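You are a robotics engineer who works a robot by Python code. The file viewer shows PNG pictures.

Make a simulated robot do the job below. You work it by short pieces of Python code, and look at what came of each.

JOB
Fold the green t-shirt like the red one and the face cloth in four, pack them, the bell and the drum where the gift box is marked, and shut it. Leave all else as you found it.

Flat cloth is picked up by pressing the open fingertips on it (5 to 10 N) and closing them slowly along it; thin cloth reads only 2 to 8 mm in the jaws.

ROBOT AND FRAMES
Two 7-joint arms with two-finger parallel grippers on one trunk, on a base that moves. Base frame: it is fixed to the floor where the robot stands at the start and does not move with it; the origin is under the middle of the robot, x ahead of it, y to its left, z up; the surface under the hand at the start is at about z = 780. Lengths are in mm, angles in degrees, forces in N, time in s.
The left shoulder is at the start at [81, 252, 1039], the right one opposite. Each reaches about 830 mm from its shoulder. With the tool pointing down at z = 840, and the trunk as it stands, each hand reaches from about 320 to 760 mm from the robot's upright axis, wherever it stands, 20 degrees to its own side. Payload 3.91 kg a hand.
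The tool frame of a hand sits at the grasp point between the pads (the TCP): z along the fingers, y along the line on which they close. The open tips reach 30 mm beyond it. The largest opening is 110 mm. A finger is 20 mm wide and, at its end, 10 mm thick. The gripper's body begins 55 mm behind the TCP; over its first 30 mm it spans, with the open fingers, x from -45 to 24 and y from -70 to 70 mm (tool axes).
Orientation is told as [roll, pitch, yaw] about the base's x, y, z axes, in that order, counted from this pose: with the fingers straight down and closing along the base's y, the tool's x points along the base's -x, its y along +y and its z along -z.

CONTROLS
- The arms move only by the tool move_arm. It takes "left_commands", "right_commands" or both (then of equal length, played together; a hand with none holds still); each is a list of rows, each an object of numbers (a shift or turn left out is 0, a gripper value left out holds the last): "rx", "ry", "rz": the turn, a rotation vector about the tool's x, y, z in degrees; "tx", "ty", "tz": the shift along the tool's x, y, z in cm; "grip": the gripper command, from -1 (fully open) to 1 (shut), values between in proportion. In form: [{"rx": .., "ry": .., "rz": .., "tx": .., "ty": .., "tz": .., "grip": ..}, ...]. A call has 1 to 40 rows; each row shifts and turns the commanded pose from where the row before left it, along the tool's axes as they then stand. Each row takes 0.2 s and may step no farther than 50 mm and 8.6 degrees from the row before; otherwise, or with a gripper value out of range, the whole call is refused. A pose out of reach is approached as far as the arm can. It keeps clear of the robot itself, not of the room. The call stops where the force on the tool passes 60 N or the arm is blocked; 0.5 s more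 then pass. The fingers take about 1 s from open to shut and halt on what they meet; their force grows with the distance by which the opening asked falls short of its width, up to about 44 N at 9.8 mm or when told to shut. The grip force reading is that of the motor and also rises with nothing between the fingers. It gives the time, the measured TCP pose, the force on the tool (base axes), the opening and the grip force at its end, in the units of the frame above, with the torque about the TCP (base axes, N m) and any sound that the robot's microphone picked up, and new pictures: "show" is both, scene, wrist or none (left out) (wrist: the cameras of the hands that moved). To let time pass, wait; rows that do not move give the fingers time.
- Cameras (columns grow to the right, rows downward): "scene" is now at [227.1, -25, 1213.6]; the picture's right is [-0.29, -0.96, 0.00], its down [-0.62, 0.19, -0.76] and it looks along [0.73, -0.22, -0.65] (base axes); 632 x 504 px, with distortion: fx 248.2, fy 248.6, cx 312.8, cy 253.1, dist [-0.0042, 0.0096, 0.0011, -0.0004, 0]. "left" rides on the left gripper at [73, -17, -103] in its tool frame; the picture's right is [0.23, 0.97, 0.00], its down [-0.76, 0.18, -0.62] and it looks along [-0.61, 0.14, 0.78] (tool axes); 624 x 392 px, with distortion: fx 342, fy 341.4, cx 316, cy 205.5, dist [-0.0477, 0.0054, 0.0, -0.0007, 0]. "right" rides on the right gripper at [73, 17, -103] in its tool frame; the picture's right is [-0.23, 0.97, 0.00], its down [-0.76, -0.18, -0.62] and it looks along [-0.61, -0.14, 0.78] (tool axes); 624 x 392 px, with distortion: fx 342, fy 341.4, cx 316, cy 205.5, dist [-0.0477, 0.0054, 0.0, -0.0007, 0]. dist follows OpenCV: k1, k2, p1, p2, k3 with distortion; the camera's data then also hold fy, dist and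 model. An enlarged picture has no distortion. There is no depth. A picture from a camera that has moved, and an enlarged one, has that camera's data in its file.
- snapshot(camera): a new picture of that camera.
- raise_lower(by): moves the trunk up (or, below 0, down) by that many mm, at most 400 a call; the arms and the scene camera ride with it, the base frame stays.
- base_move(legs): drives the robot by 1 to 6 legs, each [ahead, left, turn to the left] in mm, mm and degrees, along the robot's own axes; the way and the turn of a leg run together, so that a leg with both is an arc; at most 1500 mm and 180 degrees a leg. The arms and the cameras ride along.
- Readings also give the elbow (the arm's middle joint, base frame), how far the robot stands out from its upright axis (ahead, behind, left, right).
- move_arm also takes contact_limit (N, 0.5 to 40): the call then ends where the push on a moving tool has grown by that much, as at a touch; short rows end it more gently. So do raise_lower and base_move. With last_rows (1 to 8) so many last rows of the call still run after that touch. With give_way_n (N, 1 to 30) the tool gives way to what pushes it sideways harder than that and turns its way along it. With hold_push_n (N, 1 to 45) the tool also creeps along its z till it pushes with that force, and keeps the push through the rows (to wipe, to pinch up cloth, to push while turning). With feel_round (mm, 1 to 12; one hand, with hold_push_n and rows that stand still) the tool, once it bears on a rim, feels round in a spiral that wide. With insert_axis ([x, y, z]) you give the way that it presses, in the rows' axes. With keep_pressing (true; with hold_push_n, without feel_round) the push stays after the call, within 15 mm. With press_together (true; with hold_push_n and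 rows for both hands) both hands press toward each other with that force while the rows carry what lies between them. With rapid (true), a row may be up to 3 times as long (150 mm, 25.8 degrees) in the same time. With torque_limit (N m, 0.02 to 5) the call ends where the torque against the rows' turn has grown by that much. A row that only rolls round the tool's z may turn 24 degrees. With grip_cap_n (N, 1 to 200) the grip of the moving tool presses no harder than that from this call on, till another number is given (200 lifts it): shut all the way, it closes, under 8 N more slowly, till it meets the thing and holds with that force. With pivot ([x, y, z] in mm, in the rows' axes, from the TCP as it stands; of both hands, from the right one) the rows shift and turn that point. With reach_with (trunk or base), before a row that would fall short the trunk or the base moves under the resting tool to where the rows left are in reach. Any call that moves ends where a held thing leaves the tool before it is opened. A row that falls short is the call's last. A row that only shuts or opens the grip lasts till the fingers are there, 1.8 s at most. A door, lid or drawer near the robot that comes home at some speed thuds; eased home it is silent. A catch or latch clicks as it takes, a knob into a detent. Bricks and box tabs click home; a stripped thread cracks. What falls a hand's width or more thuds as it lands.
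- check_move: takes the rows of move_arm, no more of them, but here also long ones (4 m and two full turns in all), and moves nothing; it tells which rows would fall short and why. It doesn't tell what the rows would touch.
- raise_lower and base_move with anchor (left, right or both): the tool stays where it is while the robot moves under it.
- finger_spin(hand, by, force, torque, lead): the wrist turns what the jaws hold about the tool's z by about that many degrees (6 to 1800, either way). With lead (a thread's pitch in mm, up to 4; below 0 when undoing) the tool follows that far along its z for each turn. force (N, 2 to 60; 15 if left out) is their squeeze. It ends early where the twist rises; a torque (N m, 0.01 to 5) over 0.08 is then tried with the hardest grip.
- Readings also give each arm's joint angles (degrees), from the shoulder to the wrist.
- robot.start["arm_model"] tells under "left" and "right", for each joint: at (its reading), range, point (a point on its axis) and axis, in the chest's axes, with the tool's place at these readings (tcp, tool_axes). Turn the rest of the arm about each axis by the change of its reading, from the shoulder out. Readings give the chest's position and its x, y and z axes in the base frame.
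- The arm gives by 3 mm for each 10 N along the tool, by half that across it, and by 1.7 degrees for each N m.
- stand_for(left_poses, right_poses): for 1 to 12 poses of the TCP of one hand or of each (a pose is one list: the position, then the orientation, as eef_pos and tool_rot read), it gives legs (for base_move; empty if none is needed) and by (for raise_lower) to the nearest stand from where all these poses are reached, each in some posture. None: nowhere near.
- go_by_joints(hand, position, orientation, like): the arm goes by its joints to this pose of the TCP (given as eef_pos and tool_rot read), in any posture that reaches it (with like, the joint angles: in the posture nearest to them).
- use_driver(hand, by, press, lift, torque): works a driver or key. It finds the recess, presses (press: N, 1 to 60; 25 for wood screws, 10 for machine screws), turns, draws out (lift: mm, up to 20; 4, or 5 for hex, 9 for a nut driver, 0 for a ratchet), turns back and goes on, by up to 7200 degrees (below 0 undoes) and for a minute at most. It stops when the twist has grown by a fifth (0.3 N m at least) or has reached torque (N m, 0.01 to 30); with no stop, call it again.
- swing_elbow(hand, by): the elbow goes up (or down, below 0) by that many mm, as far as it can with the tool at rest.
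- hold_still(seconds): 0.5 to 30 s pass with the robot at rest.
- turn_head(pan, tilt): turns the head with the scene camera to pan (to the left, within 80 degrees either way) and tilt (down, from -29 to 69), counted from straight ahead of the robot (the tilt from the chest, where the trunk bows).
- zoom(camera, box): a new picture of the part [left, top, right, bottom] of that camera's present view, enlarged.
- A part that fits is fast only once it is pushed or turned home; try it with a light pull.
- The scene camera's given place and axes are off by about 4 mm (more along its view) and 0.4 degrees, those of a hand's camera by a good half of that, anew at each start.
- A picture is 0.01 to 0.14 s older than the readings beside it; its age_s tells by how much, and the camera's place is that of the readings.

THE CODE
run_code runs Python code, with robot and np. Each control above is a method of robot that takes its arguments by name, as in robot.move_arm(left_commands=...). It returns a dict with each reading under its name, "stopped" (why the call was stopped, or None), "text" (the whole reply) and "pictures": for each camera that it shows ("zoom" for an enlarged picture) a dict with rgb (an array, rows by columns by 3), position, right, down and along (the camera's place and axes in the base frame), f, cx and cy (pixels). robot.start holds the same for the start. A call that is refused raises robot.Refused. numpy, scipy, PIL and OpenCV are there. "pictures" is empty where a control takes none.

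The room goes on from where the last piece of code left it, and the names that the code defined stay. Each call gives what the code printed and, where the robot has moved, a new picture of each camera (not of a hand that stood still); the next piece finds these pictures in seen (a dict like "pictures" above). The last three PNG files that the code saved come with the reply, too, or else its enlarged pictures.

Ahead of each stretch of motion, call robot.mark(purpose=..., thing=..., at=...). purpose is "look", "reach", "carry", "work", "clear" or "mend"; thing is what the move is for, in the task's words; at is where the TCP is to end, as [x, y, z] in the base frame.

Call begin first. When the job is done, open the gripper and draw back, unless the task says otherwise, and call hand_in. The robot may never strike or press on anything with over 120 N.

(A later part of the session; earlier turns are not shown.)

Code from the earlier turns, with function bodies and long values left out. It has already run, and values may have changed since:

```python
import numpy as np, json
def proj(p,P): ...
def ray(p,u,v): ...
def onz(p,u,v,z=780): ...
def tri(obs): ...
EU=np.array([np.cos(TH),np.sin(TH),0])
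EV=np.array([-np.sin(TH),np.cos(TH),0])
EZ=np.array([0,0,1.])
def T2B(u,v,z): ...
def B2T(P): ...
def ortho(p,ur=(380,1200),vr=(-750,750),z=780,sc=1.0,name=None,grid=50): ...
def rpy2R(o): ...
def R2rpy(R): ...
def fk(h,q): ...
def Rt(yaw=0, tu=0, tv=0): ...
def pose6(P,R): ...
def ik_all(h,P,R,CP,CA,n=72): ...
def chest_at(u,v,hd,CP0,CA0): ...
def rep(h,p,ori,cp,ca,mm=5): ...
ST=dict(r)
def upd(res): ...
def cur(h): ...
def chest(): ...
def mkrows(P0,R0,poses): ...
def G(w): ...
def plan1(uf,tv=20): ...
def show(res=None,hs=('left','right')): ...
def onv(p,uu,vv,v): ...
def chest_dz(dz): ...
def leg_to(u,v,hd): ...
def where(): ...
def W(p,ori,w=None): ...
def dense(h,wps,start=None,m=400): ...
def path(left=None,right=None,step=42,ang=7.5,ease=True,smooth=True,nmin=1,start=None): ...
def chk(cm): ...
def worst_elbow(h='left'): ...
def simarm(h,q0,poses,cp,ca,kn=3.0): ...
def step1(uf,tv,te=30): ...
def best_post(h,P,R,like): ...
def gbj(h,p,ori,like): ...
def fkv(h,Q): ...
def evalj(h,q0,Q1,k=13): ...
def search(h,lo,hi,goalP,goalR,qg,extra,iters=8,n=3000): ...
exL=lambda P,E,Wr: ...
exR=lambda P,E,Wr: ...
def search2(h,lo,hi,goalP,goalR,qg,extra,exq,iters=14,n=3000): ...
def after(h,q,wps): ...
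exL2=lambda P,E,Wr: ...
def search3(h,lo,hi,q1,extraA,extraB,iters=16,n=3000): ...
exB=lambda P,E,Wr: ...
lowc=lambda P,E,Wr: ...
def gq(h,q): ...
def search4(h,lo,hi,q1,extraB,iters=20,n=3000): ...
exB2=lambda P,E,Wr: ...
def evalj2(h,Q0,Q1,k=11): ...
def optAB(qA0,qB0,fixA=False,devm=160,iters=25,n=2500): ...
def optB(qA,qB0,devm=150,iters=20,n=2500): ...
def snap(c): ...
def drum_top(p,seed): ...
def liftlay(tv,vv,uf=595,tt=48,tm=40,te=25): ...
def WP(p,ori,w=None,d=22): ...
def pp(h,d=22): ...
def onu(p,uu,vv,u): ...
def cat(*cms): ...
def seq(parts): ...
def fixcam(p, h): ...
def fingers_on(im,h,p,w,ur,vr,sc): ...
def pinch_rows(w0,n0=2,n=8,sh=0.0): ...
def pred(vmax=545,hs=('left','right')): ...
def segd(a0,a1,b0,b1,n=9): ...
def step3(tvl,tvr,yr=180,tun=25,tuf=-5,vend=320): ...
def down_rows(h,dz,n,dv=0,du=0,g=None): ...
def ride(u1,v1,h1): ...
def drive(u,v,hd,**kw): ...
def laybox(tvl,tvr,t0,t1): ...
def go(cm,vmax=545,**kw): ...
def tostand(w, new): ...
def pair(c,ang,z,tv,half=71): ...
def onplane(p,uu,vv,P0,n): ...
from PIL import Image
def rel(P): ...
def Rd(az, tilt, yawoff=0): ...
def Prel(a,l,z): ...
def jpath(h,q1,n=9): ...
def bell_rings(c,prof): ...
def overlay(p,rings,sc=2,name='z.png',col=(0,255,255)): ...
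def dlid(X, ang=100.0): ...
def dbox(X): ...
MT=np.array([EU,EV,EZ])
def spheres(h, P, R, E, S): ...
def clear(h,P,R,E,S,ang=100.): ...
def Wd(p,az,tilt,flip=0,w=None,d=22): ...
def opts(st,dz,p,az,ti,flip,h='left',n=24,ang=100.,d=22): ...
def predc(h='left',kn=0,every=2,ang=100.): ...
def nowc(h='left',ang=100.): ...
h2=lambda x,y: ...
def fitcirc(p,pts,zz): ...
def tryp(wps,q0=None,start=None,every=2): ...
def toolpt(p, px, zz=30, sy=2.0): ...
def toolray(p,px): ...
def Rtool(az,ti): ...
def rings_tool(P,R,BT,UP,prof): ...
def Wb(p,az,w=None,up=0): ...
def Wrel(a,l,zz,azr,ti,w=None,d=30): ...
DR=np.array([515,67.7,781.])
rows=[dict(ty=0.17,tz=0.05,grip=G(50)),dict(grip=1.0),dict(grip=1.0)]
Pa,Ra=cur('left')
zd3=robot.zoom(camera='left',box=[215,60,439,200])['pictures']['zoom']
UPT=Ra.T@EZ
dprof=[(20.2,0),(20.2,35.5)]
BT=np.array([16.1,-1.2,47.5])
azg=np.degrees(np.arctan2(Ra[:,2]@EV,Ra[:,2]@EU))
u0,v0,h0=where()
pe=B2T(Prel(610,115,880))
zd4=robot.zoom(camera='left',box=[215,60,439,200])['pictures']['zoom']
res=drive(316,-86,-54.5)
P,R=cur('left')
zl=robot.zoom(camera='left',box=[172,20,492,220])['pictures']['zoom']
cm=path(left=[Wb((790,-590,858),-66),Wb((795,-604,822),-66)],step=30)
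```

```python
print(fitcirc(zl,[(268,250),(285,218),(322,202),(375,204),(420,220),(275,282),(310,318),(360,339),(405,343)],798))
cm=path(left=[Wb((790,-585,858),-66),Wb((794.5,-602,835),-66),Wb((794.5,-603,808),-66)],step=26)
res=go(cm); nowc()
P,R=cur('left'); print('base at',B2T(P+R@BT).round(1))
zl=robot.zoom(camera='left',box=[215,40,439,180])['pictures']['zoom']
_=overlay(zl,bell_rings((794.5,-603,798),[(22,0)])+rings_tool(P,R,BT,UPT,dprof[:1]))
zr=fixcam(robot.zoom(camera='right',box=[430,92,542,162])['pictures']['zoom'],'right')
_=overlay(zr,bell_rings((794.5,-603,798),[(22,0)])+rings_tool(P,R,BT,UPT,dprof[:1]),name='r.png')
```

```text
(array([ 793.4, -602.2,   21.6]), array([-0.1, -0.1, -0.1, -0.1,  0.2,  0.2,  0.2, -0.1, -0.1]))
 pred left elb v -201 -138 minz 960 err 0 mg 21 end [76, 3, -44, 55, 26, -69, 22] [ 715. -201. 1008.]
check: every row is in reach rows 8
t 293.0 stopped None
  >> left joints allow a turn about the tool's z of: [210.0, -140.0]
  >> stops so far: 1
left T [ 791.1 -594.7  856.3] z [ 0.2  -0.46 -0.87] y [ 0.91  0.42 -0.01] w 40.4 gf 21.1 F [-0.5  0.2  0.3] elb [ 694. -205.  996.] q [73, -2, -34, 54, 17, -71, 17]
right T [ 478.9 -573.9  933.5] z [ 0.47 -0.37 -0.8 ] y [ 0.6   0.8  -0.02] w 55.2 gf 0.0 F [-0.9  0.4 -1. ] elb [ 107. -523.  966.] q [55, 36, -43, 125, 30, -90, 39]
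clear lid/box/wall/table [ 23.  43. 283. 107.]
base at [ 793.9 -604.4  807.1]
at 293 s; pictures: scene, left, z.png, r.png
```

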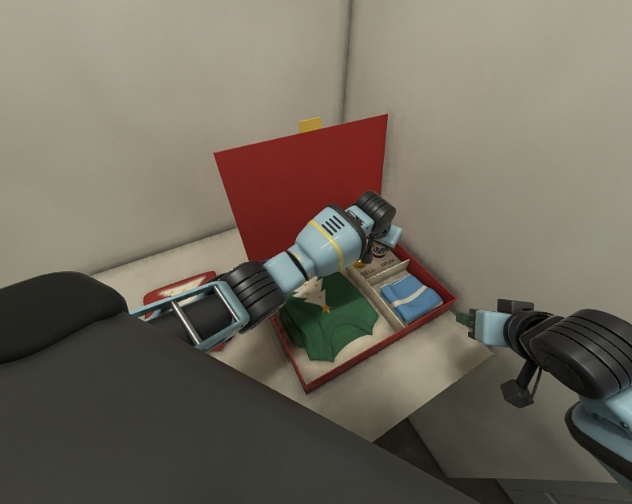

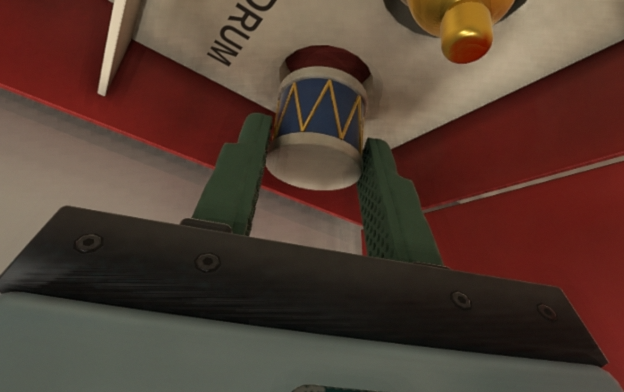

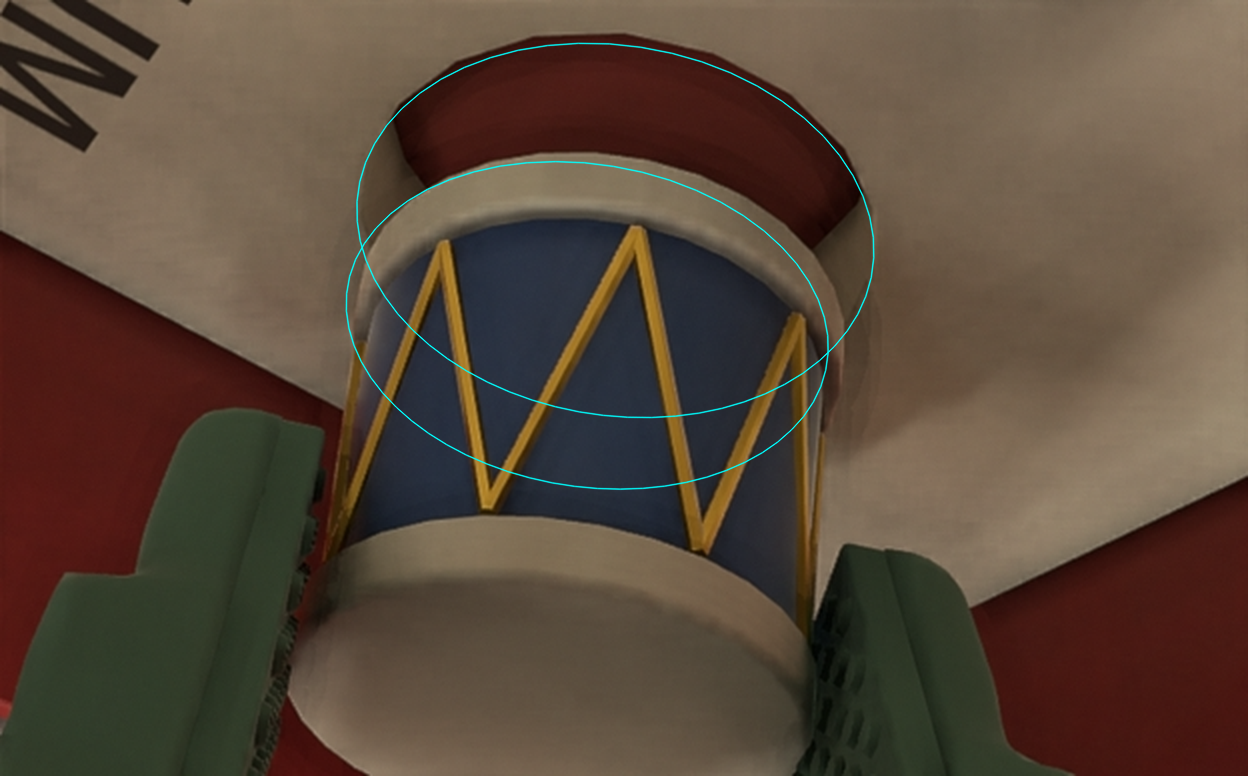

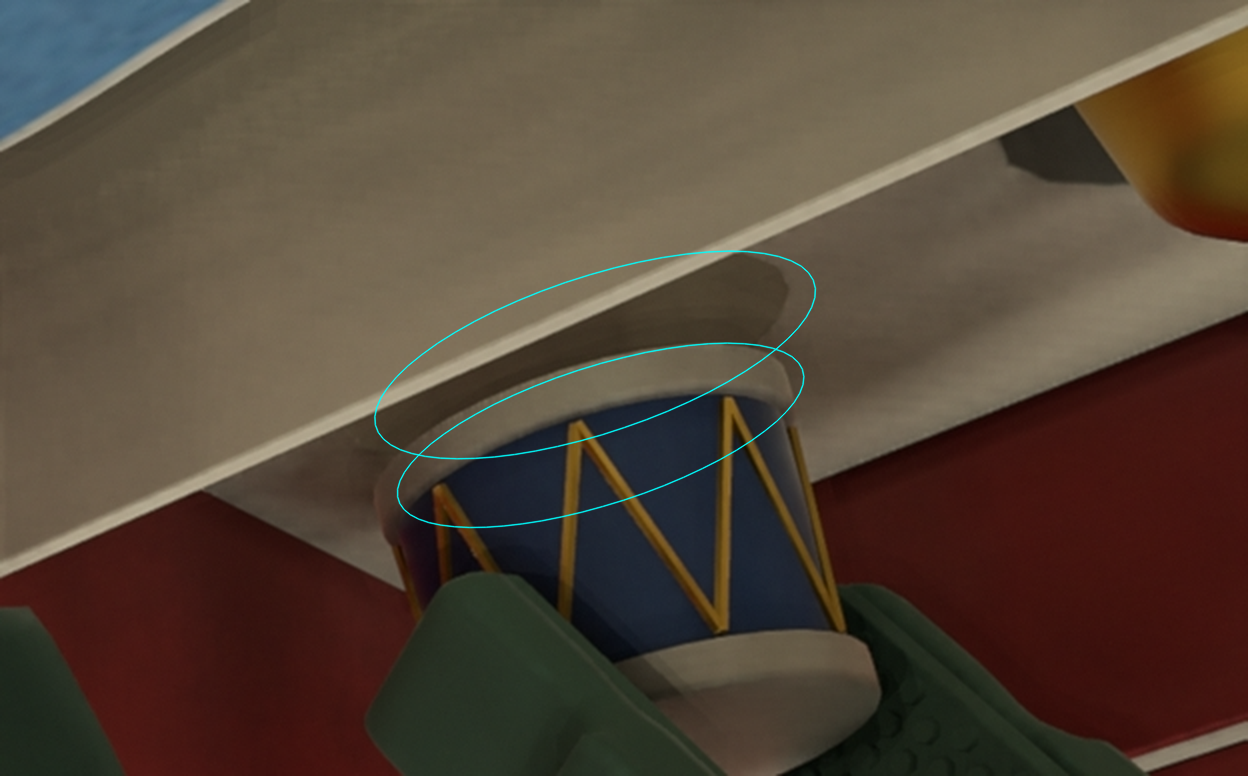

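```python
rows=down_rows('left',3,1,dv=0.9,du=-0.3)+down_rows('left',19,6)
res=robot.move_arm(left_commands=rows,contact_limit=2.5); show(res,('left',))
P,R=cur('left'); print('base at',B2T(P+R@BT).round(1))
zl=robot.zoom(camera='left',box=[215,40,439,180])['pictures']['zoom']
Image.fromarray(zl['rgb']).save('z.png')
```

```text
t 294.8 stopped None
  >> left joints allow a turn about the tool's z of: [210.0, -140.0]
  >> stops so far: 1
left T [ 791.9 -592.5  835.7] z [ 0.2  -0.46 -0.86] y [ 0.91  0.42 -0.01] w 40.4 gf 21.3 F [-0.8 -2.4  1.3] elb [ 692. -202.  990.] q [71, -2, -34, 53, 17, -68, 16]
base at [ 794.5 -602.3  786.6]
at 295 s; pictures: scene, left, z.png
```

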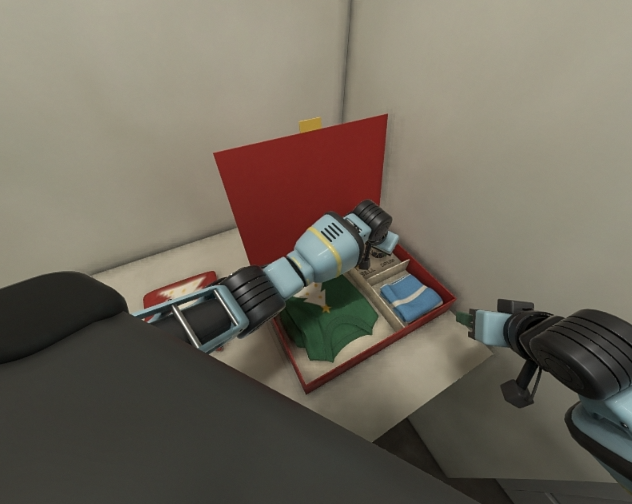

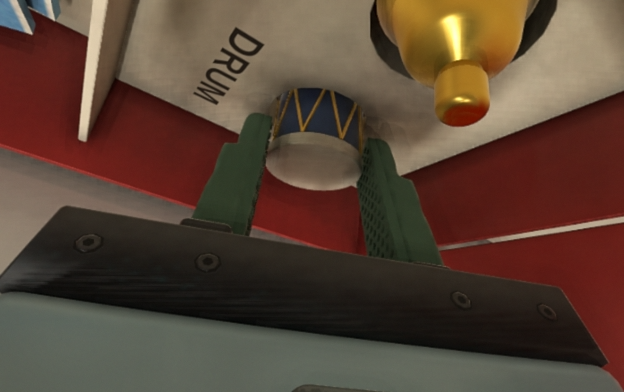

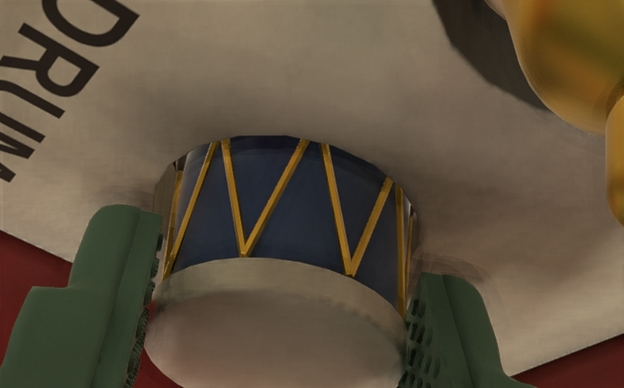

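```python
HG=np.array([866.,846.5]); VT=-437.
def lidpose(th,phi,rc,beta=40,v=None,w=None,off=0):
    a=np.radians(th); f=np.radians(phi); b=np.radians(beta)
    er=np.array([-np.cos(a),0,np.sin(a)]); en=np.array([np.sin(a),0,np.cos(a)])
    erf=np.array([-np.cos(f),0,np.sin(f)]); enf=np.array([np.sin(f),0,np.cos(f)])
    zt=-np.sin(b)*erf-np.cos(b)*np.array([0,1,0]); yt=enf; xt=np.cross(yt,zt)
    R=MT.T@np.array([xt,yt,zt]).T
    tip=np.array([HG[0],VT-6 if v is None else v,HG[1]])+rc*er+off*en
    return (T2B(*tip)-30*R[:,2],R,None if w is None else G(w))
w0=lidpose(100,80,308); print((MT@w0[1]).round(2))
P,R=cur('left')
wup=[(P+T2B(0,2,40),R,G(50)),Wd((785,-555,930),-66,34,w=50,d=30),Wd((785,-440,1090),-70,44,w=40,d=30),(lidpose(89,80,348,v=-392,w=36)),lidpose(99,80,342,v=-400,w=36)]
def phi(th): return np.interp(th,[0,100],[28,80])
arc=[lidpose(100,80,308)]+[lidpose(t,phi(t),np.interp(t,[0,6,25,100],[318,318,308,308])) for t in range(90,-1,-10)]
cm=path(left=wup,step=40); predc(every=2); chk(cm)
cp,ca=chest(); S=cp+ca@[20,252,0]
q1=simarm('left',ST['left_joint angles'],path.pos['left'],cp,ca,0)[-1][0]; stp=path.pos['left'][-1]
cm2=path(left=arc,step=30,start={'left':stp})
for (q,e,er),(Pp,Rr) in list(zip(simarm('left',q1,path.pos['left'],cp,ca,0),path.pos['left']))[::2]:
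    tp=B2T(Pp+30*Rr[:,2]); th=np.degrees(np.arctan2(tp[2]-HG[1],HG[0]-tp[0]))
    print(round(th),q.round().astype(int).tolist(),e.round(),np.round(clear('left',Pp,Rr,T2B(*e),S,th)),'wrist rel',rel(Pp-190*Rr[:,2]).round(),round(er))
chk({'left_commands':cm['left_commands']+cm2['left_commands']})
```

```text
[[ 0.13  0.98  0.11]
 [ 0.64 -0.   -0.77]
 [-0.75  0.17 -0.63]]
   [ 796. -599.  867.] [73, 0, -33, 61, 17, -75, 17] [ 700. -200.  995.] [ 28.  71. 283. 135.] 0
   [ 784. -554.  932.] [68, 5, -32, 84, 18, -89, 20] [ 718. -169.  976.] [ 53.  89. 297. 138.] 0
   [ 776. -506.  996.] [67, 10, -29, 101, 21, -99, 21] [ 736. -146.  970.] [ 73.  96. 306. 133.] 0
   [ 777. -456. 1059.] [67, 14, -24, 114, 26, -107, 21] [ 755. -132.  978.] [ 84. 110. 306. 140.] 0
   [ 792. -423. 1124.] [72, 17, -17, 119, 34, -112, 16] [ 781. -129. 1004.] [ 83. 134. 291. 166.] 0
   [ 838. -393. 1191.] [79, 23, -8, 115, 48, -112, 0] [ 816. -114. 1045.] [ 70. 176. 242. 208.] 0
   [ 899. -389. 1195.] [80, 27, -5, 105, 52, -106, -13] [ 831.  -94. 1055.] [ 51. 195. 177. 217.] 0
   [ 919. -394. 1189.] [80, 28, -5, 101, 52, -104, -16] [ 833.  -92. 1056.] [ 44. 198. 158. 218.] 0
check: every row is in reach rows 15
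100 [79, 27, -6, 99, 51, -101, -18] [ 828.  -96. 1051.] [ 31. 191. 155. 214.] wrist rel [ 482.  363. 1311.] 0
99 [78, 24, -9, 98, 47, -97, -18] [ 818. -106. 1040.] [ 13. 177. 167. 202.] wrist rel [ 496.  335. 1289.] 0
87 [76, 23, -14, 111, 41, -101, -11] [ 807. -112. 1027.] [  2. 162. 236. 189.] wrist rel [ 449.  274. 1289.] 0
76 [74, 20, -21, 121, 35, -104, -6] [ 795. -120. 1015.] [-11. 148. 288. 178.] wrist rel [ 407.  219. 1277.] 0
65 [72, 18, -30, 128, 26, -107, -2] [ 780. -129. 1002.] [-21. 132. 303. 165.] wrist rel [ 367.  165. 1252.] 0
55 [70, 16, -41, 133, 14, -108, 2] [ 763. -134.  987.] [-26. 117. 320. 150.] wrist rel [ 330.  116. 1216.] 0
44 [68, 14, -54, 134, 2, -109, 4] [ 745. -136.  971.] [-24. 103. 338. 133.] wrist rel [ 297.   72. 1170.] 0
33 [65, 13, -66, 132, -11, -107, 7] [ 729. -131.  954.] [-17.  93. 354. 116.] wrist rel [ 269.   35. 1116.] 0
23 [62, 12, -77, 127, -22, -105, 10] [ 713. -124.  938.] [ -7.  87. 370. 100.] wrist rel [ 247.    5. 1056.] 0
12 [59, 10, -86, 119, -31, -102, 14] [ 697. -117.  924.] [  5.  55. 386.  86.] wrist rel [228. -19. 992.] 0
2 [57, 9, -92, 110, -37, -99, 18] [ 685. -109.  913.] [ 19.  24. 398.  39.] wrist rel [219. -32. 929.] 0
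check: every row is in reach rows 37
at 295 s; pictures: scene
```

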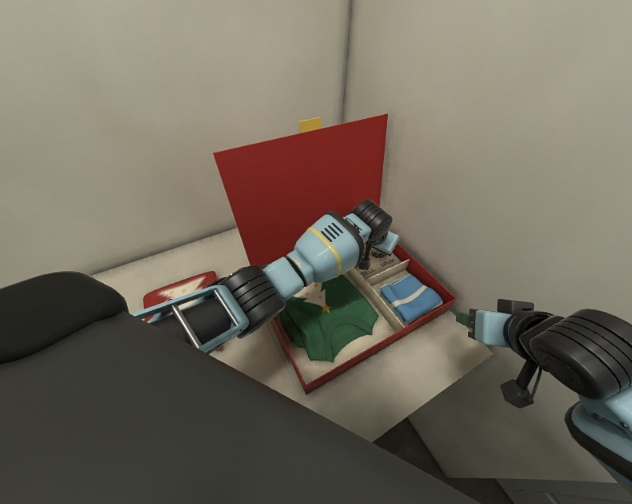

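```python
def arcsim(q1,stp,arc,every=3):
    cm2=path(left=arc,step=30,start={'left':stp})
    L=list(zip(simarm('left',q1,path.pos['left'],cp,ca,0),path.pos['left']))
    for (q,e,er),(Pp,Rr) in L[::every]+L[-1:]:
        tp=B2T(Pp+30*Rr[:,2]); th=np.degrees(np.arctan2(tp[2]-HG[1],HG[0]-tp[0]))
        X,rad=spheres('left',B2T(Pp),MT@Rr,e,B2T(S))
        print('  ',round(th),q.round().astype(int).tolist(),e.round(),np.round(clear('left',Pp,Rr,T2B(*e),S,th)),'forearm',round((dlid(X[:10],th)-rad[:10]).min()),round(er))
sol=[(q,B2T(e)) for q,e,mg in ik_all('left',stp[0],stp[1],cp,ca,n=72) if mg>10 and q[1]<100 and q[5]<0]
for zt in (1110,1170,1230):
    q0,e=min(sol,key=lambda x:abs(x[1][2]-zt)+1000*(x[1][0]<800)); print('start',q0.round(),e.round()); arcsim(q0,stp,arc)
```

```text
start [ 88.  49. -29. 101.  71. -83.  -5.] [ 875.   -4. 1116.]
   100 [87, 47, -31, 99, 69, -82, -6] [ 872.  -14. 1111.] [ 31. 288. 155. 273.] forearm 62 0
   93 [86, 43, -35, 105, 61, -81, 0] [ 866.  -34. 1100.] [ 13. 267. 203. 262.] forearm 31 0
   76 [87, 39, -42, 121, 48, -88, 12] [ 859.  -57. 1094.] [ 13. 248. 225. 256.] forearm 19 0
   60 [87, 32, -53, 131, 33, -98, 20] [ 839.  -98. 1079.] [ 12. 213. 244. 241.] forearm 12 0
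   44 [85, 23, -69, 134, 15, -106, 25] [ 806. -138. 1053.] [ 11. 172. 277. 216.] forearm 11 0
   28 [82, 16, -86, 130, -3, -110, 28] [ 770. -162. 1023.] [ 13. 130. 314. 185.] forearm 15 0
   12 [77, 9, -101, 119, -16, -110, 31] [ 732. -172.  991.] [ 20.  55. 352.  98.] forearm 26 0
   0 [73, 6, -109, 108, -23, -107, 35] [ 708. -169.  968.] [ 23.  23. 376.  24.] forearm 35 0
   0 [73, 6, -109, 108, -23, -107, 35] [ 708. -169.  968.] [ 23.  23. 376.  24.] forearm 35 0
start [ 99.  57. -49. 101.  79. -72.  -2.] [ 883.   31. 1163.]
   100 [99, 55, -50, 99, 77, -70, -3] [ 882.   20. 1158.] [ 31. 331. 155. 320.] forearm 83 0
   93 [98, 51, -53, 105, 68, -70, 5] [ 880.   -2. 1150.] [ 13. 310. 203. 312.] forearm 52 0
   76 [99, 47, -58, 121, 54, -79, 20] [ 876.  -30. 1149.] [ 13. 298. 207. 311.] forearm 43 0
   60 [99, 38, -67, 131, 38, -91, 30] [ 860.  -82. 1137.] [ 13. 262. 223. 299.] forearm 36 0
   44 [97, 26, -80, 134, 21, -102, 37] [ 827. -141. 1111.] [ 13. 204. 257. 268.] forearm 34 0
   28 [92, 15, -95, 130, 5, -109, 40] [ 783. -182. 1075.] [ 13. 130. 300. 188.] forearm 36 0
   12 [87, 7, -109, 119, -7, -112, 43] [ 738. -203. 1036.] [ 20.  55. 346.  98.] forearm 43 0
   0 [82, 2, -117, 108, -13, -110, 45] [ 708. -204. 1007.] [ 23.  23. 375.  24.] forearm 50 0
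   0 [82, 2, -117, 108, -13, -110, 45] [ 708. -204. 1007.] [ 23.  23. 375.  24.] forearm 50 0
start [127.  63. -86. 101.  90. -56.  -0.] [ 878.   63. 1235.]
   100 [126, 61, -87, 99, 89, -54, -1] [ 879.   51. 1232.] [ 31. 331. 155. 363.] forearm 110 0
   93 [125, 57, -90, 105, 77, -53, 12] [ 880.   27. 1235.] [ 13. 310. 203. 364.] forearm 84 0
   76 [127, 52, -91, 121, 60, -62, 32] [ 876.   -0. 1246.] [ 13. 298. 207. 362.] forearm 81 0
   60 [126, 41, -95, 131, 45, -76, 47] [ 864.  -63. 1248.] [ 13. 262. 219. 326.] forearm 79 0
   44 [121, 26, -102, 134, 32, -92, 57] [ 829. -147. 1231.] [ 13. 204. 254. 268.] forearm 79 0
   28 [114, 10, -112, 130, 21, -104, 63] [ 775. -217. 1187.] [ 13. 130. 308. 188.] forearm 78 0
   12 [105, -2, -123, 119, 13, -111, 66] [ 716. -255. 1130.] [ 20.  55. 368.  98.] forearm 80 0
   0 [97, -9, -132, 108, 8, -111, 67] [ 679. -262. 1085.] [ 23.  23. 405.  24.] forearm 82 0
   0 [97, -9, -132, 108, 8, -111, 67] [ 679. -262. 1085.] [ 23.  23. 405.  24.] forearm 82 0
at 295 s; pictures: none, as the robot has not moved
```

```python
res=robot.move_arm(left_commands=down_rows('left',2.5,2,dv=-0.8),contact_limit=3); show(res,('left',))
P,R=cur('left'); print('base at',B2T(P+R@BT).round(1))
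wl=[(P+T2B(0,2,40),R,G(49)),Wd((782,-545,935),-66,34,w=49,d=30),Wd((775,-470,1010),-68,40,w=40,d=30)]
robot.mark(purpose='clear',thing='drum',at=[float(x) for x in wl[-1][0]])
cm=path(left=wl,step=36)
cm['left_commands']=[dict(grip=G(49)),dict(grip=G(49))]+cm['left_commands']
res=go(cm); nowc()
zr=robot.zoom(camera='right',box=[330,0,624,185])['pictures']['zoom']; Image.fromarray(zr['rgb']).resize((1248,785),Image.LANCZOS).rotate(180).save('r.png')
zs2=robot.zoom(camera='scene',box=[255,205,465,395])['pictures']['zoom']; Image.fromarray(zs2['rgb']).resize((zs2['rgb'].shape[1]*2,zs2['rgb'].shape[0]*2),Image.LANCZOS).save('z.png')
```

```text
t 295.4 stopped None
  >> left joints allow a turn about the tool's z of: [210.0, -140.0]
  >> stops so far: 1
left T [ 791.5 -591.3  833.7] z [ 0.2  -0.46 -0.87] y [ 0.91  0.42 -0.01] w 40.4 gf 21.1 F [ 0.  -0.8  1.3] elb [ 689. -205.  992.] q [72, -2, -34, 52, 17, -67, 16]
base at [ 794.1 -601.   784.5]
 pred left elb v -201 -96 minz 987 err 0 mg 19 end [72, 25, -40, 112, 34, -96, 35] [ 801.  -96. 1005.]
check: every row is in reach rows 11
t 298.3 stopped None
  >> left joints allow a turn about the tool's z of: [230.0, -100.0]
  >> stops so far: 1
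left T [ 766.9 -457.6 1033.1] z [ 0.24 -0.59 -0.77] y [0.93 0.37 0.  ] w 39.7 gf 0.0 F [0.9 0.2 0.4] elb [ 749. -126.  965.] q [64, 14, -27, 111, 23, -103, 22]
right T [ 478.8 -573.9  933.3] z [ 0.47 -0.37 -0.8 ] y [ 0.6   0.8  -0.02] w 55.2 gf 0.0 F [-0.3  0.6 -0.3] elb [ 107. -523.  966.] q [55, 36, -43, 125, 30, -90, 39]
clear lid/box/wall/table [ 81. 104. 311. 127.]
at 298 s; pictures: scene, left, r.png, z.png
```

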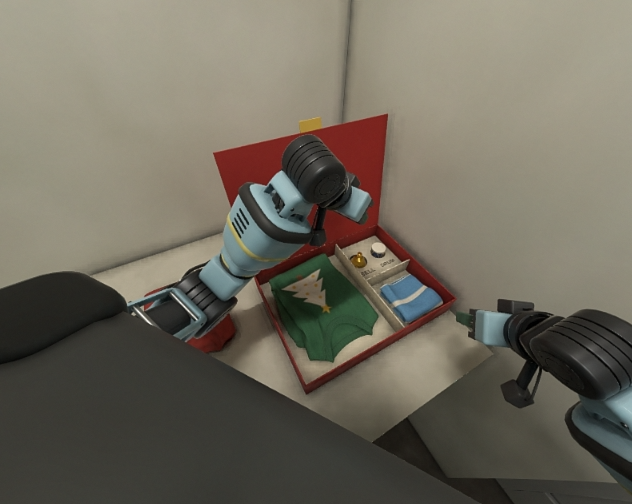

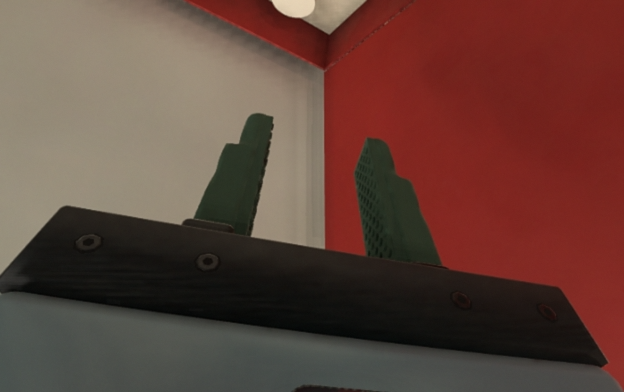

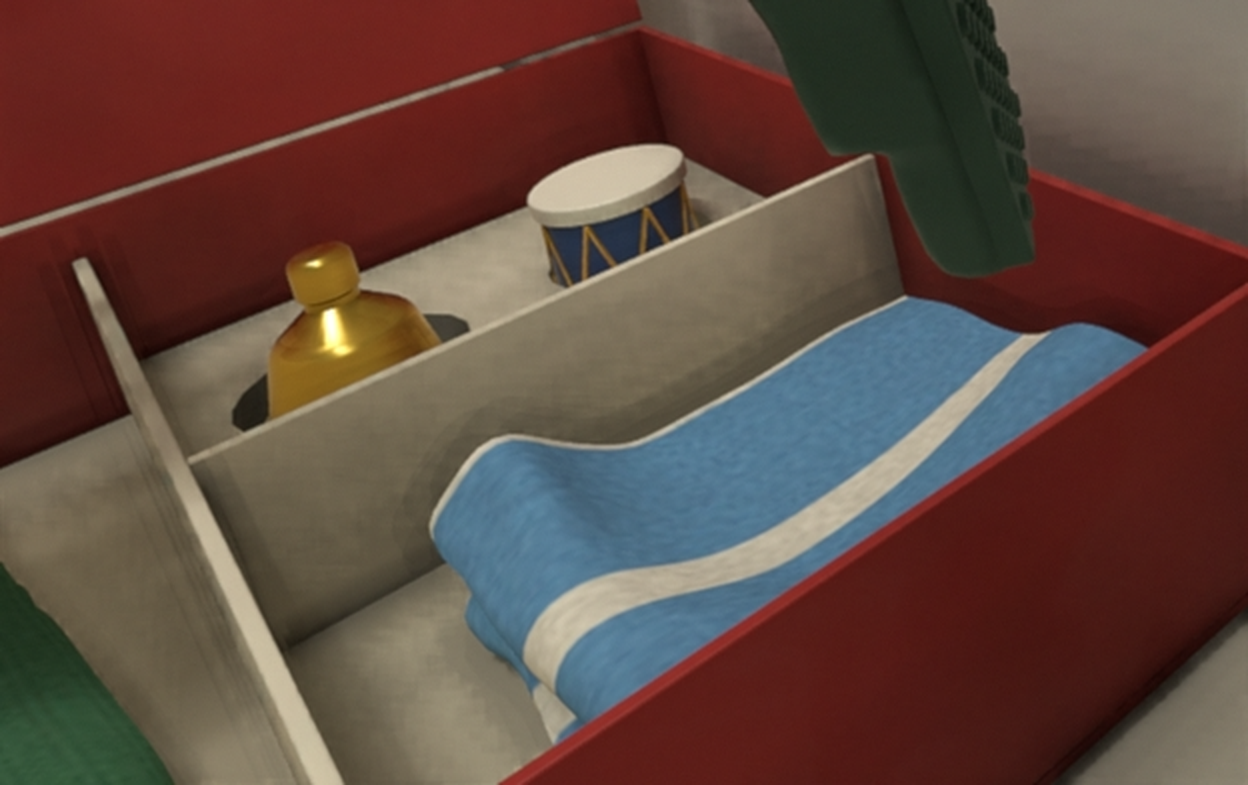

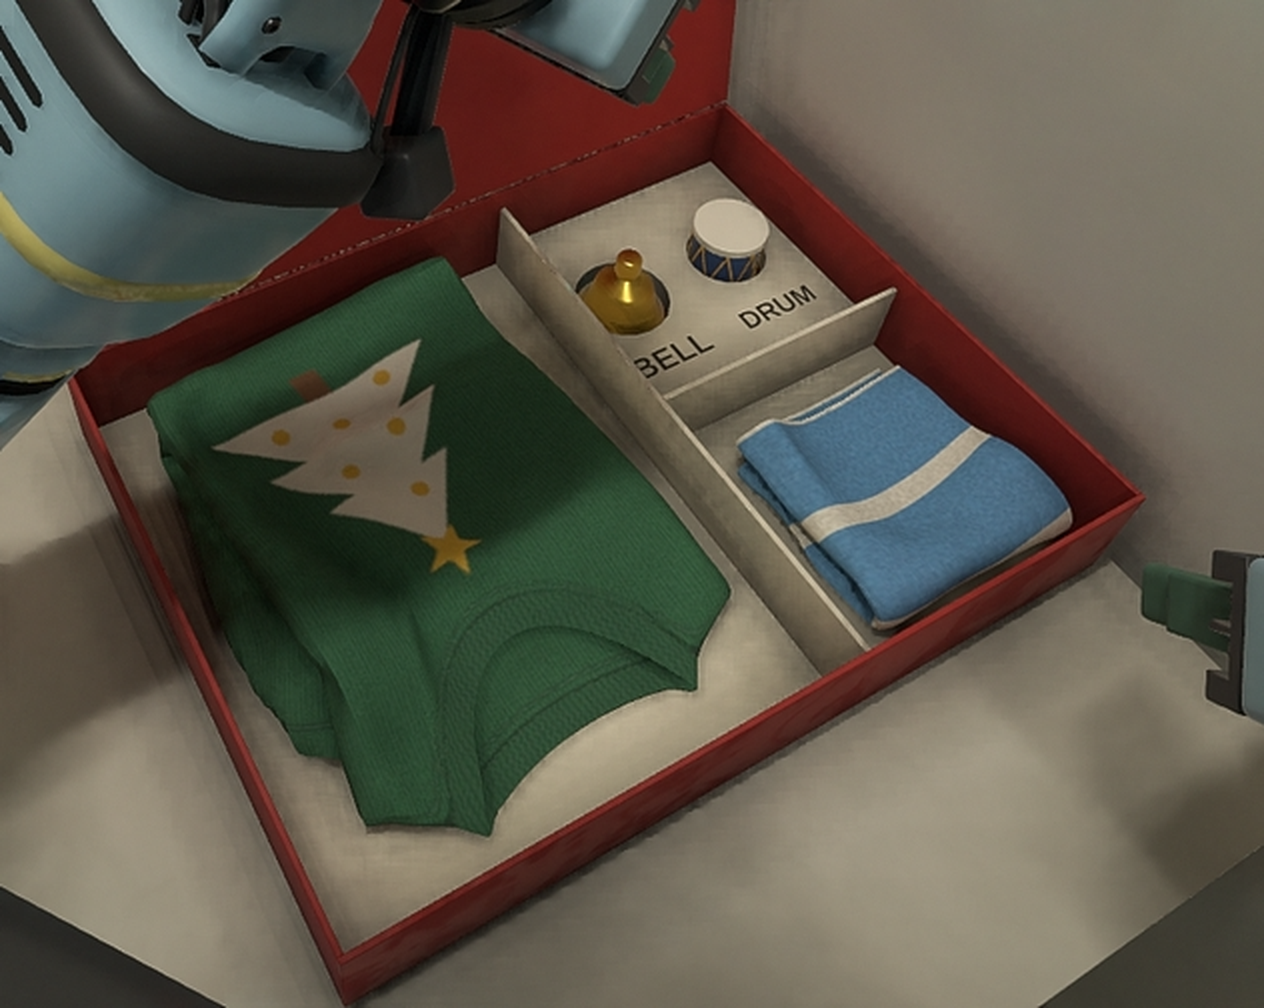

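```python
cp,ca=chest(); S=cp+ca@[20,252,0]; P,R=cur('left')
zt=robot.zoom(camera='scene',box=[200,90,400,180])['pictures']['zoom']; Image.fromarray(zt['rgb']).resize((zt['rgb'].shape[1]*2,zt['rgb'].shape[0]*2),Image.LANCZOS).save('z.png'); print(zt['rgb'].shape)
def phi(th): return np.interp(th,[0,100],[35,80])
arc=[lidpose(100,80,308)]+[lidpose(t,phi(t),np.interp(t,[0,6,25,100],[318,318,308,308])) for t in range(90,-1,-10)]
wup=[Wd((790,-420,1110),-71,45,w=36,d=30),lidpose(89,80,348,v=-392,w=36),lidpose(99,80,342,v=-400,w=36)]
sol=[(q,B2T(e)) for q,e,mg in ik_all('left',P,R,cp,ca,n=72) if mg>5 and q[1]<100 and q[5]<0]
for zt_ in (1100,1160,1200):
    q0,e=min(sol,key=lambda x:abs(x[1][2]-zt_)+1000*(x[1][0]<760)); print('start',q0.round(),e.round(),np.round(clear('left',P,R,T2B(*e),S)))
    path(left=wup,step=40); L=list(zip(simarm('left',q0,path.pos['left'],cp,ca,0),path.pos['left']))
    print(' min clear on the way up',min(min(clear('left',Pp,Rr,T2B(*e_),S)) for (q,e_,er),(Pp,Rr) in L).round())
    arcsim(L[-1][0][0],L[-1][1],arc,every=4)
```

```text
(504, 632, 3)
start [ 94.  38. -69. 111.  49. -80.  53.] [ 857.  -77. 1110.] [ 68. 199. 226. 263.]
 min clear on the way up 44.0
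   100 [102, 56, -54, 99, 79, -68, -2] [ 883.   26. 1167.] [ 31. 331. 155. 329.] forearm 87 0
   87 [102, 52, -58, 110, 65, -70, 12] [ 881.   -3. 1161.] [ 13. 309. 202. 324.] forearm 53 0
   65 [102, 43, -66, 128, 46, -83, 30] [ 871.  -56. 1154.] [ 13. 278. 213. 317.] forearm 45 0
   44 [99, 28, -80, 134, 25, -99, 41] [ 833. -135. 1123.] [ 13. 206. 250. 270.] forearm 43 0
   23 [92, 14, -99, 128, 5, -108, 46] [ 776. -188. 1072.] [ 15. 107. 307. 166.] forearm 48 0
   2 [84, 5, -115, 113, -8, -108, 50] [ 724. -203. 1021.] [ 22.  26. 359.  48.] forearm 58 0
   0 [83, 4, -116, 110, -9, -107, 51] [ 719. -202. 1015.] [ 23.  23. 364.  33.] forearm 60 0
start [104.  40. -81. 111.  53. -73.  58.] [ 866.  -74. 1152.] [ 69. 199. 218. 263.]
 min clear on the way up 44.0
   100 [112, 60, -69, 99, 84, -61, -1] [ 883.   40. 1198.] [ 31. 331. 155. 349.] forearm 100 0
   87 [112, 55, -72, 110, 68, -63, 15] [ 883.   11. 1197.] [ 13. 309. 200. 349.] forearm 68 0
   65 [113, 45, -78, 128, 49, -77, 36] [ 875.  -45. 1197.] [ 13. 278. 208. 342.] forearm 62 0
   44 [109, 28, -89, 134, 29, -95, 49] [ 839. -136. 1170.] [ 13. 206. 245. 270.] forearm 61 0
   23 [101, 12, -106, 128, 11, -106, 55] [ 777. -205. 1115.] [ 15. 107. 307. 166.] forearm 65 0
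   2 [91, 1, -121, 113, 0, -109, 59] [ 718. -227. 1054.] [ 22.  26. 365.  48.] forearm 71 0
   0 [90, 0, -122, 110, -1, -108, 59] [ 713. -227. 1047.] [ 23.  23. 371.  33.] forearm 72 0
start [114.  40. -94. 111.  56. -66.  64.] [ 867.  -73. 1195.] [ 74. 199. 216. 263.]
 min clear on the way up 44.0
   100 [123, 61, -84, 99, 88, -55, -1] [ 880.   49. 1227.] [ 31. 331. 155. 361.] forearm 108 0
   87 [124, 56, -87, 110, 72, -56, 18] [ 880.   21. 1232.] [ 13. 309. 203. 363.] forearm 81 0
   65 [124, 46, -90, 128, 51, -71, 41] [ 872.  -36. 1239.] [ 13. 278. 211. 342.] forearm 78 0
   44 [119, 28, -99, 134, 33, -90, 57] [ 836. -138. 1220.] [ 13. 206. 247. 270.] forearm 80 0
   23 [109, 9, -113, 128, 18, -104, 65] [ 769. -221. 1160.] [ 15. 107. 314. 166.] forearm 81 0
   2 [98, -3, -127, 113, 8, -108, 68] [ 705. -250. 1090.] [ 22.  26. 379.  48.] forearm 85 0
   0 [96, -4, -128, 110, 7, -108, 68] [ 699. -251. 1081.] [ 23.  23. 385.  33.] forearm 86 0
at 298 s; pictures: z.png
```

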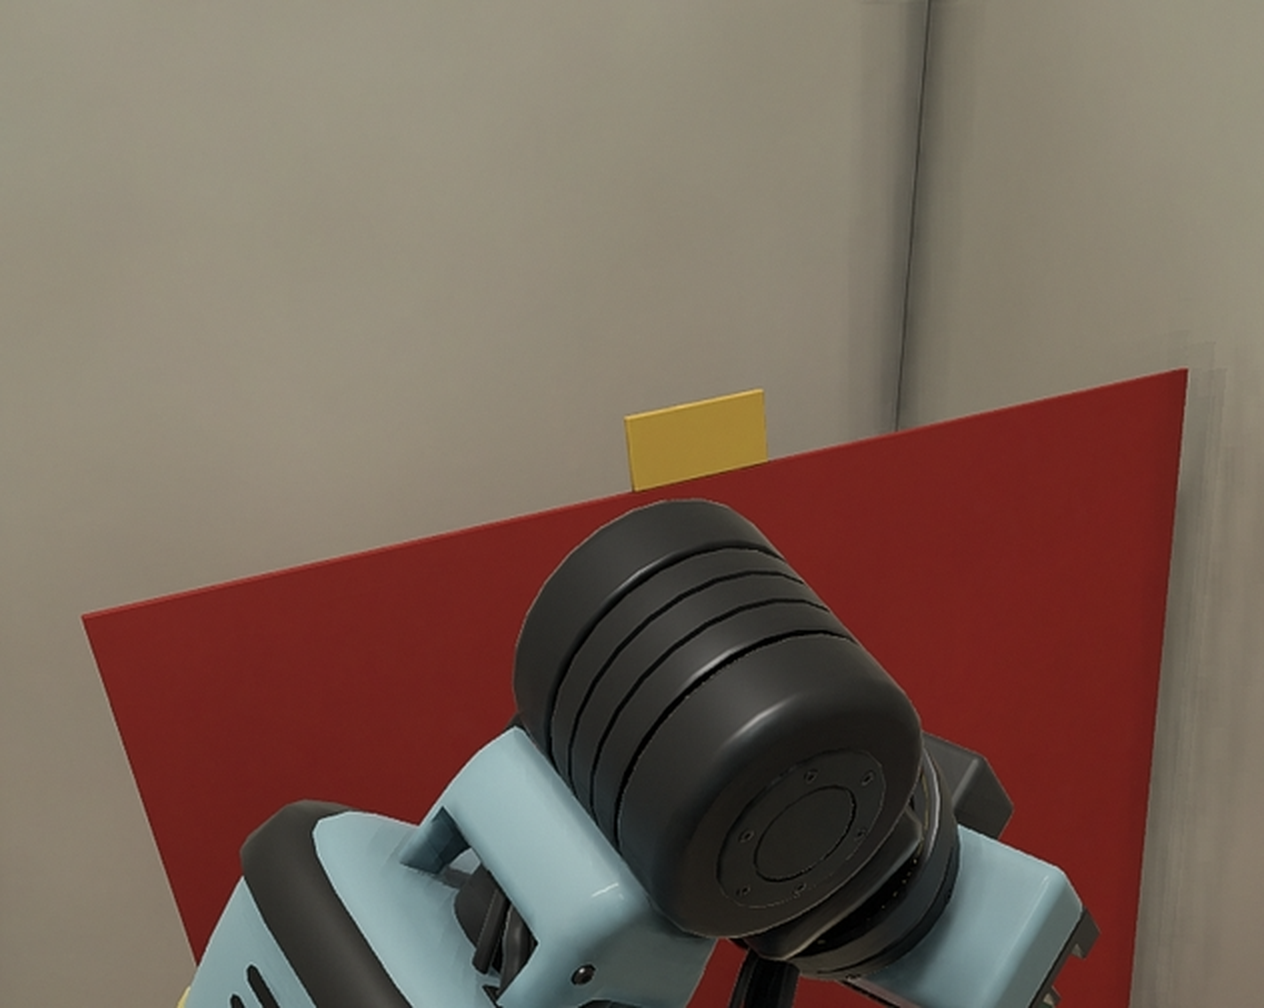

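```python
def onlid(p,px,th=100.):
    a=np.radians(th); en=T2B(np.sin(a),0,np.cos(a)); o=T2B(HG[0],0,HG[1]); d=ray(p,*px); X=B2T(p['position']+d*((o-p['position'])@en)/(d@en))
    return X.round(1),round(float(np.hypot(X[0]-HG[0],X[2]-HG[1])),1)
for px in [(84,617),(1186,370),(626,417),(763,390),(634,490),(767,461)]: print(px,onlid(zt,h2(*px)))
robot.mark(purpose='reach',thing='gift box lid',at=[float(x) for x in arc[0][0]])
res=robot.swing_elbow(hand='left',by=200); show(res,('left',))
wup=[Wd((790,-420,1112),-71,45,w=36,d=30),lidpose(89,80,354,v=-390,w=36),lidpose(99,80,346,v=-398,w=36)]
cm=path(left=wup,step=40); predc(every=2)
res=go(cm); nowc()
zl=robot.zoom(camera='left',box=[172,0,492,200])['pictures']['zoom']
def lidlines(th):
    a=np.radians(th); f=lambda r,v:T2B(HG[0]-r*np.cos(a),v,HG[1]+r*np.sin(a))
    return [np.array([f(306,v) for v in np.linspace(-330,-646,30)]),np.array([f(306,-412),f(331,-412),f(331,-463),f(306,-463)])]
_=overlay(zl,lidlines(100))
```

```text
(84, 617) (array([ 918.7, -236. , 1145.3]), 303.4)
(1186, 370) (array([ 919. , -642.1, 1147.3]), 305.4)
(626, 417) (array([ 922.8, -414.1, 1168.4]), 326.8)
(763, 390) (array([ 922.7, -463.8, 1168.2]), 326.7)
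(634, 490) (array([ 919. , -414.2, 1147.2]), 305.4)
(767, 461) (array([ 919. , -463.8, 1147.3]), 305.4)
t 300.4 stopped None
  >> stops so far: 1
left T [ 766.8 -457.8 1032.6] z [ 0.24 -0.6  -0.77] y [ 0.93  0.37 -0.  ] w 39.7 gf 0.1 F [0.6 0.8 0.2] elb [ 866.  -71. 1162.] q [106, 40, -85, 111, 53, -71, 60]
   [ 773. -442. 1062.] [110, 46, -82, 118, 57, -73, 59] [ 876.  -43. 1182.] [ 85. 239. 208. 303.] 0
   [ 792. -412. 1128.] [115, 53, -77, 121, 65, -73, 51] [8.820e+02 1.000e+00 1.206e+03] [ 85. 295. 202. 352.] 0
   [ 838. -390. 1197.] [120, 60, -72, 115, 79, -68, 22] [ 881.   45. 1220.] [ 98. 353. 202. 358.] 0
   [ 900. -387. 1200.] [118, 63, -71, 104, 86, -63, 3] [ 881.   59. 1213.] [ 62. 353. 177. 355.] 0
   [ 919. -392. 1193.] [117, 62, -72, 101, 87, -62, -1] [ 881.   55. 1210.] [ 48. 347. 158. 353.] 0
 pred left elb v -64 34 minz 1154 err 0 mg 23 end [97, 56, -44, 101, 78, -75, -3] [ 882.   26. 1154.]
check: every row is in reach rows 9
t 302.7 stopped None
  >> left joints allow a turn about the tool's z of: [170.0, -170.0]
  >> stops so far: 1
left T [ 918.4 -372.5 1209.2] z [ 0.12 -0.77 -0.63] y [0.98 0.   0.18] w 35.3 gf 0.1 F [0.5 0.7 0.5] elb [ 882.   58. 1208.] q [115, 62, -70, 101, 86, -62, -1]
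right T [ 478.8 -573.8  933.5] z [ 0.47 -0.37 -0.8 ] y [ 0.6   0.8  -0.02] w 55.2 gf 0.0 F [-1.1 -0.5  0.2] elb [ 108. -517.  968.] q [55, 36, -43, 125, 30, -89, 39]
clear lid/box/wall/table [ 49. 349. 156. 355.]
at 303 s; pictures: scene, left, z.png
```

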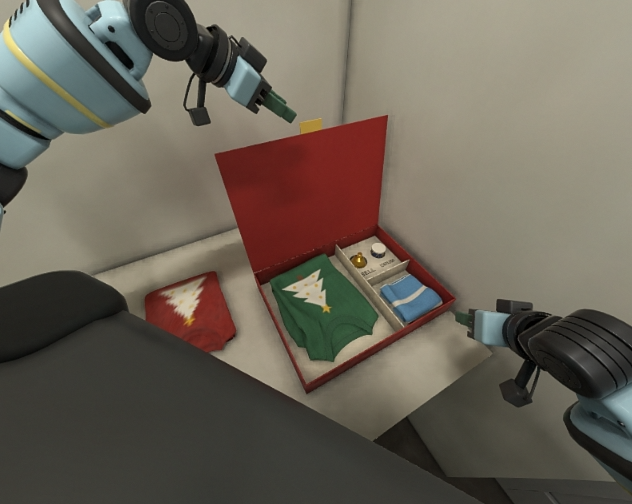

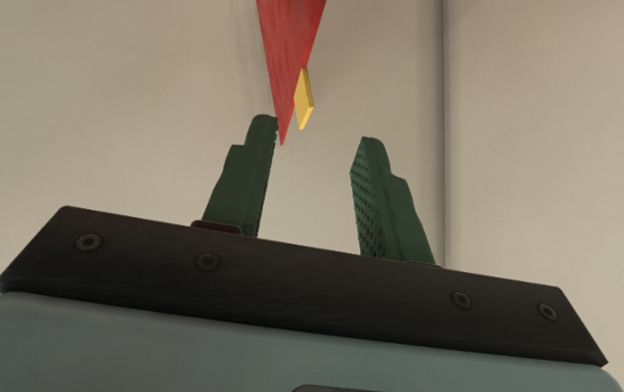

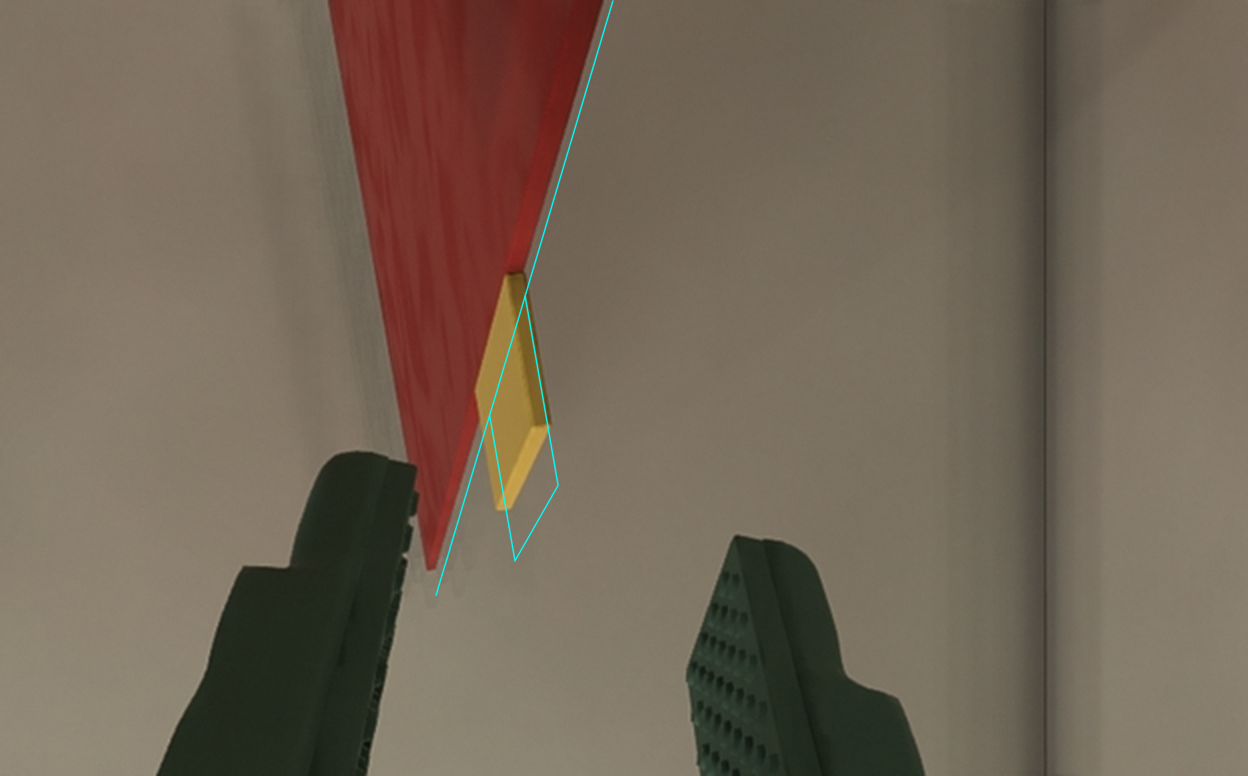

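```python
HG=np.array([863.5,845.8]); VT=-443.
def LP(t,w=None,off=0): return lidpose(t,phi(t),np.interp(t,[0,8,25,101],[307.5,307.5,306,306]),beta=41,w=w,off=off)
w0=LP(100.3,w=25)
cm=path(left=[w0],step=22); predc(every=9)
res=go(cm); nowc()
zl=robot.zoom(camera='left',box=[172,20,492,220])['pictures']['zoom']; a1=zl['rgb']
if res['stopped'] is None and np.linalg.norm(ST['left_contact_force'])<3:
    robot.mark(purpose='work',thing='gift box lid',at=[float(x) for x in LP(0)[0]])
    cm=path(left=[LP(t) for t in (95,90,85,80,75)],step=22); 
    res=go(cm); nowc(ang=75)
    zl=robot.zoom(camera='left',box=[172,20,492,220])['pictures']['zoom']
Image.fromarray(np.hstack([a1,zl['rgb']])).save('z.png')
```

```text
[ 917. -443. 1152.] [112, 55, -74, 95, 81, -58, 1] [ 883.   12. 1199.] [ 14. 309. 160. 351.] 0
 pred left elb v -5 48 minz 1155 err 0 mg 44 end [99, 51, -54, 95, 74, -68, -1] [ 880.   -5. 1155.]
check: every row is in reach rows 5
t 304.0 stopped None
  >> left joints allow a turn about the tool's z of: [170.0, -170.0]
  >> stops so far: 1
left T [ 912.6 -427.7 1165.8] z [ 0.11 -0.75 -0.65] y [ 0.98 -0.    0.17] w 25.3 gf 0.0 F [ 0.2  0.3 -0.4] elb [ 882.    8. 1191.] q [112, 55, -72, 96, 81, -60, 1]
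right T [ 478.9 -573.9  933.5] z [ 0.47 -0.37 -0.8 ] y [ 0.6   0.8  -0.02] w 55.2 gf 0.1 F [-0.3 -0.6 -0.2] elb [ 110. -523.  961.] q [56, 36, -42, 126, 30, -90, 39]
clear lid/box/wall/table [ 16. 309. 162. 345.]
 pred left elb v -45 5 minz 1139 err 0 mg 24 end [98, 44, -56, 120, 53, -82, 20] [ 873.  -45. 1139.]
check: every row is in reach rows 8
t 306.0 stopped None
  >> left joints allow a turn about the tool's z of: [210.0, -190.0]
  >> stops so far: 1
left T [ 776.7 -424.  1160.7] z [ 0.24 -0.75 -0.61] y [0.93 0.   0.36] w 25.3 gf 0.0 F [-0.6  0.3  0.8] elb [ 883.  -19. 1202.] q [117, 50, -77, 120, 59, -71, 28]
right T [ 478.8 -573.9  933.4] z [ 0.47 -0.37 -0.8 ] y [ 0.6   0.8  -0.02] w 55.2 gf 0.1 F [-0.3  0.3 -0.4] elb [ 115. -524.  958.] q [56, 36, -42, 126, 30, -91, 39]
clear lid/box/wall/table [ 17. 298. 202. 347.]
at 306 s; pictures: scene, left, z.png
```

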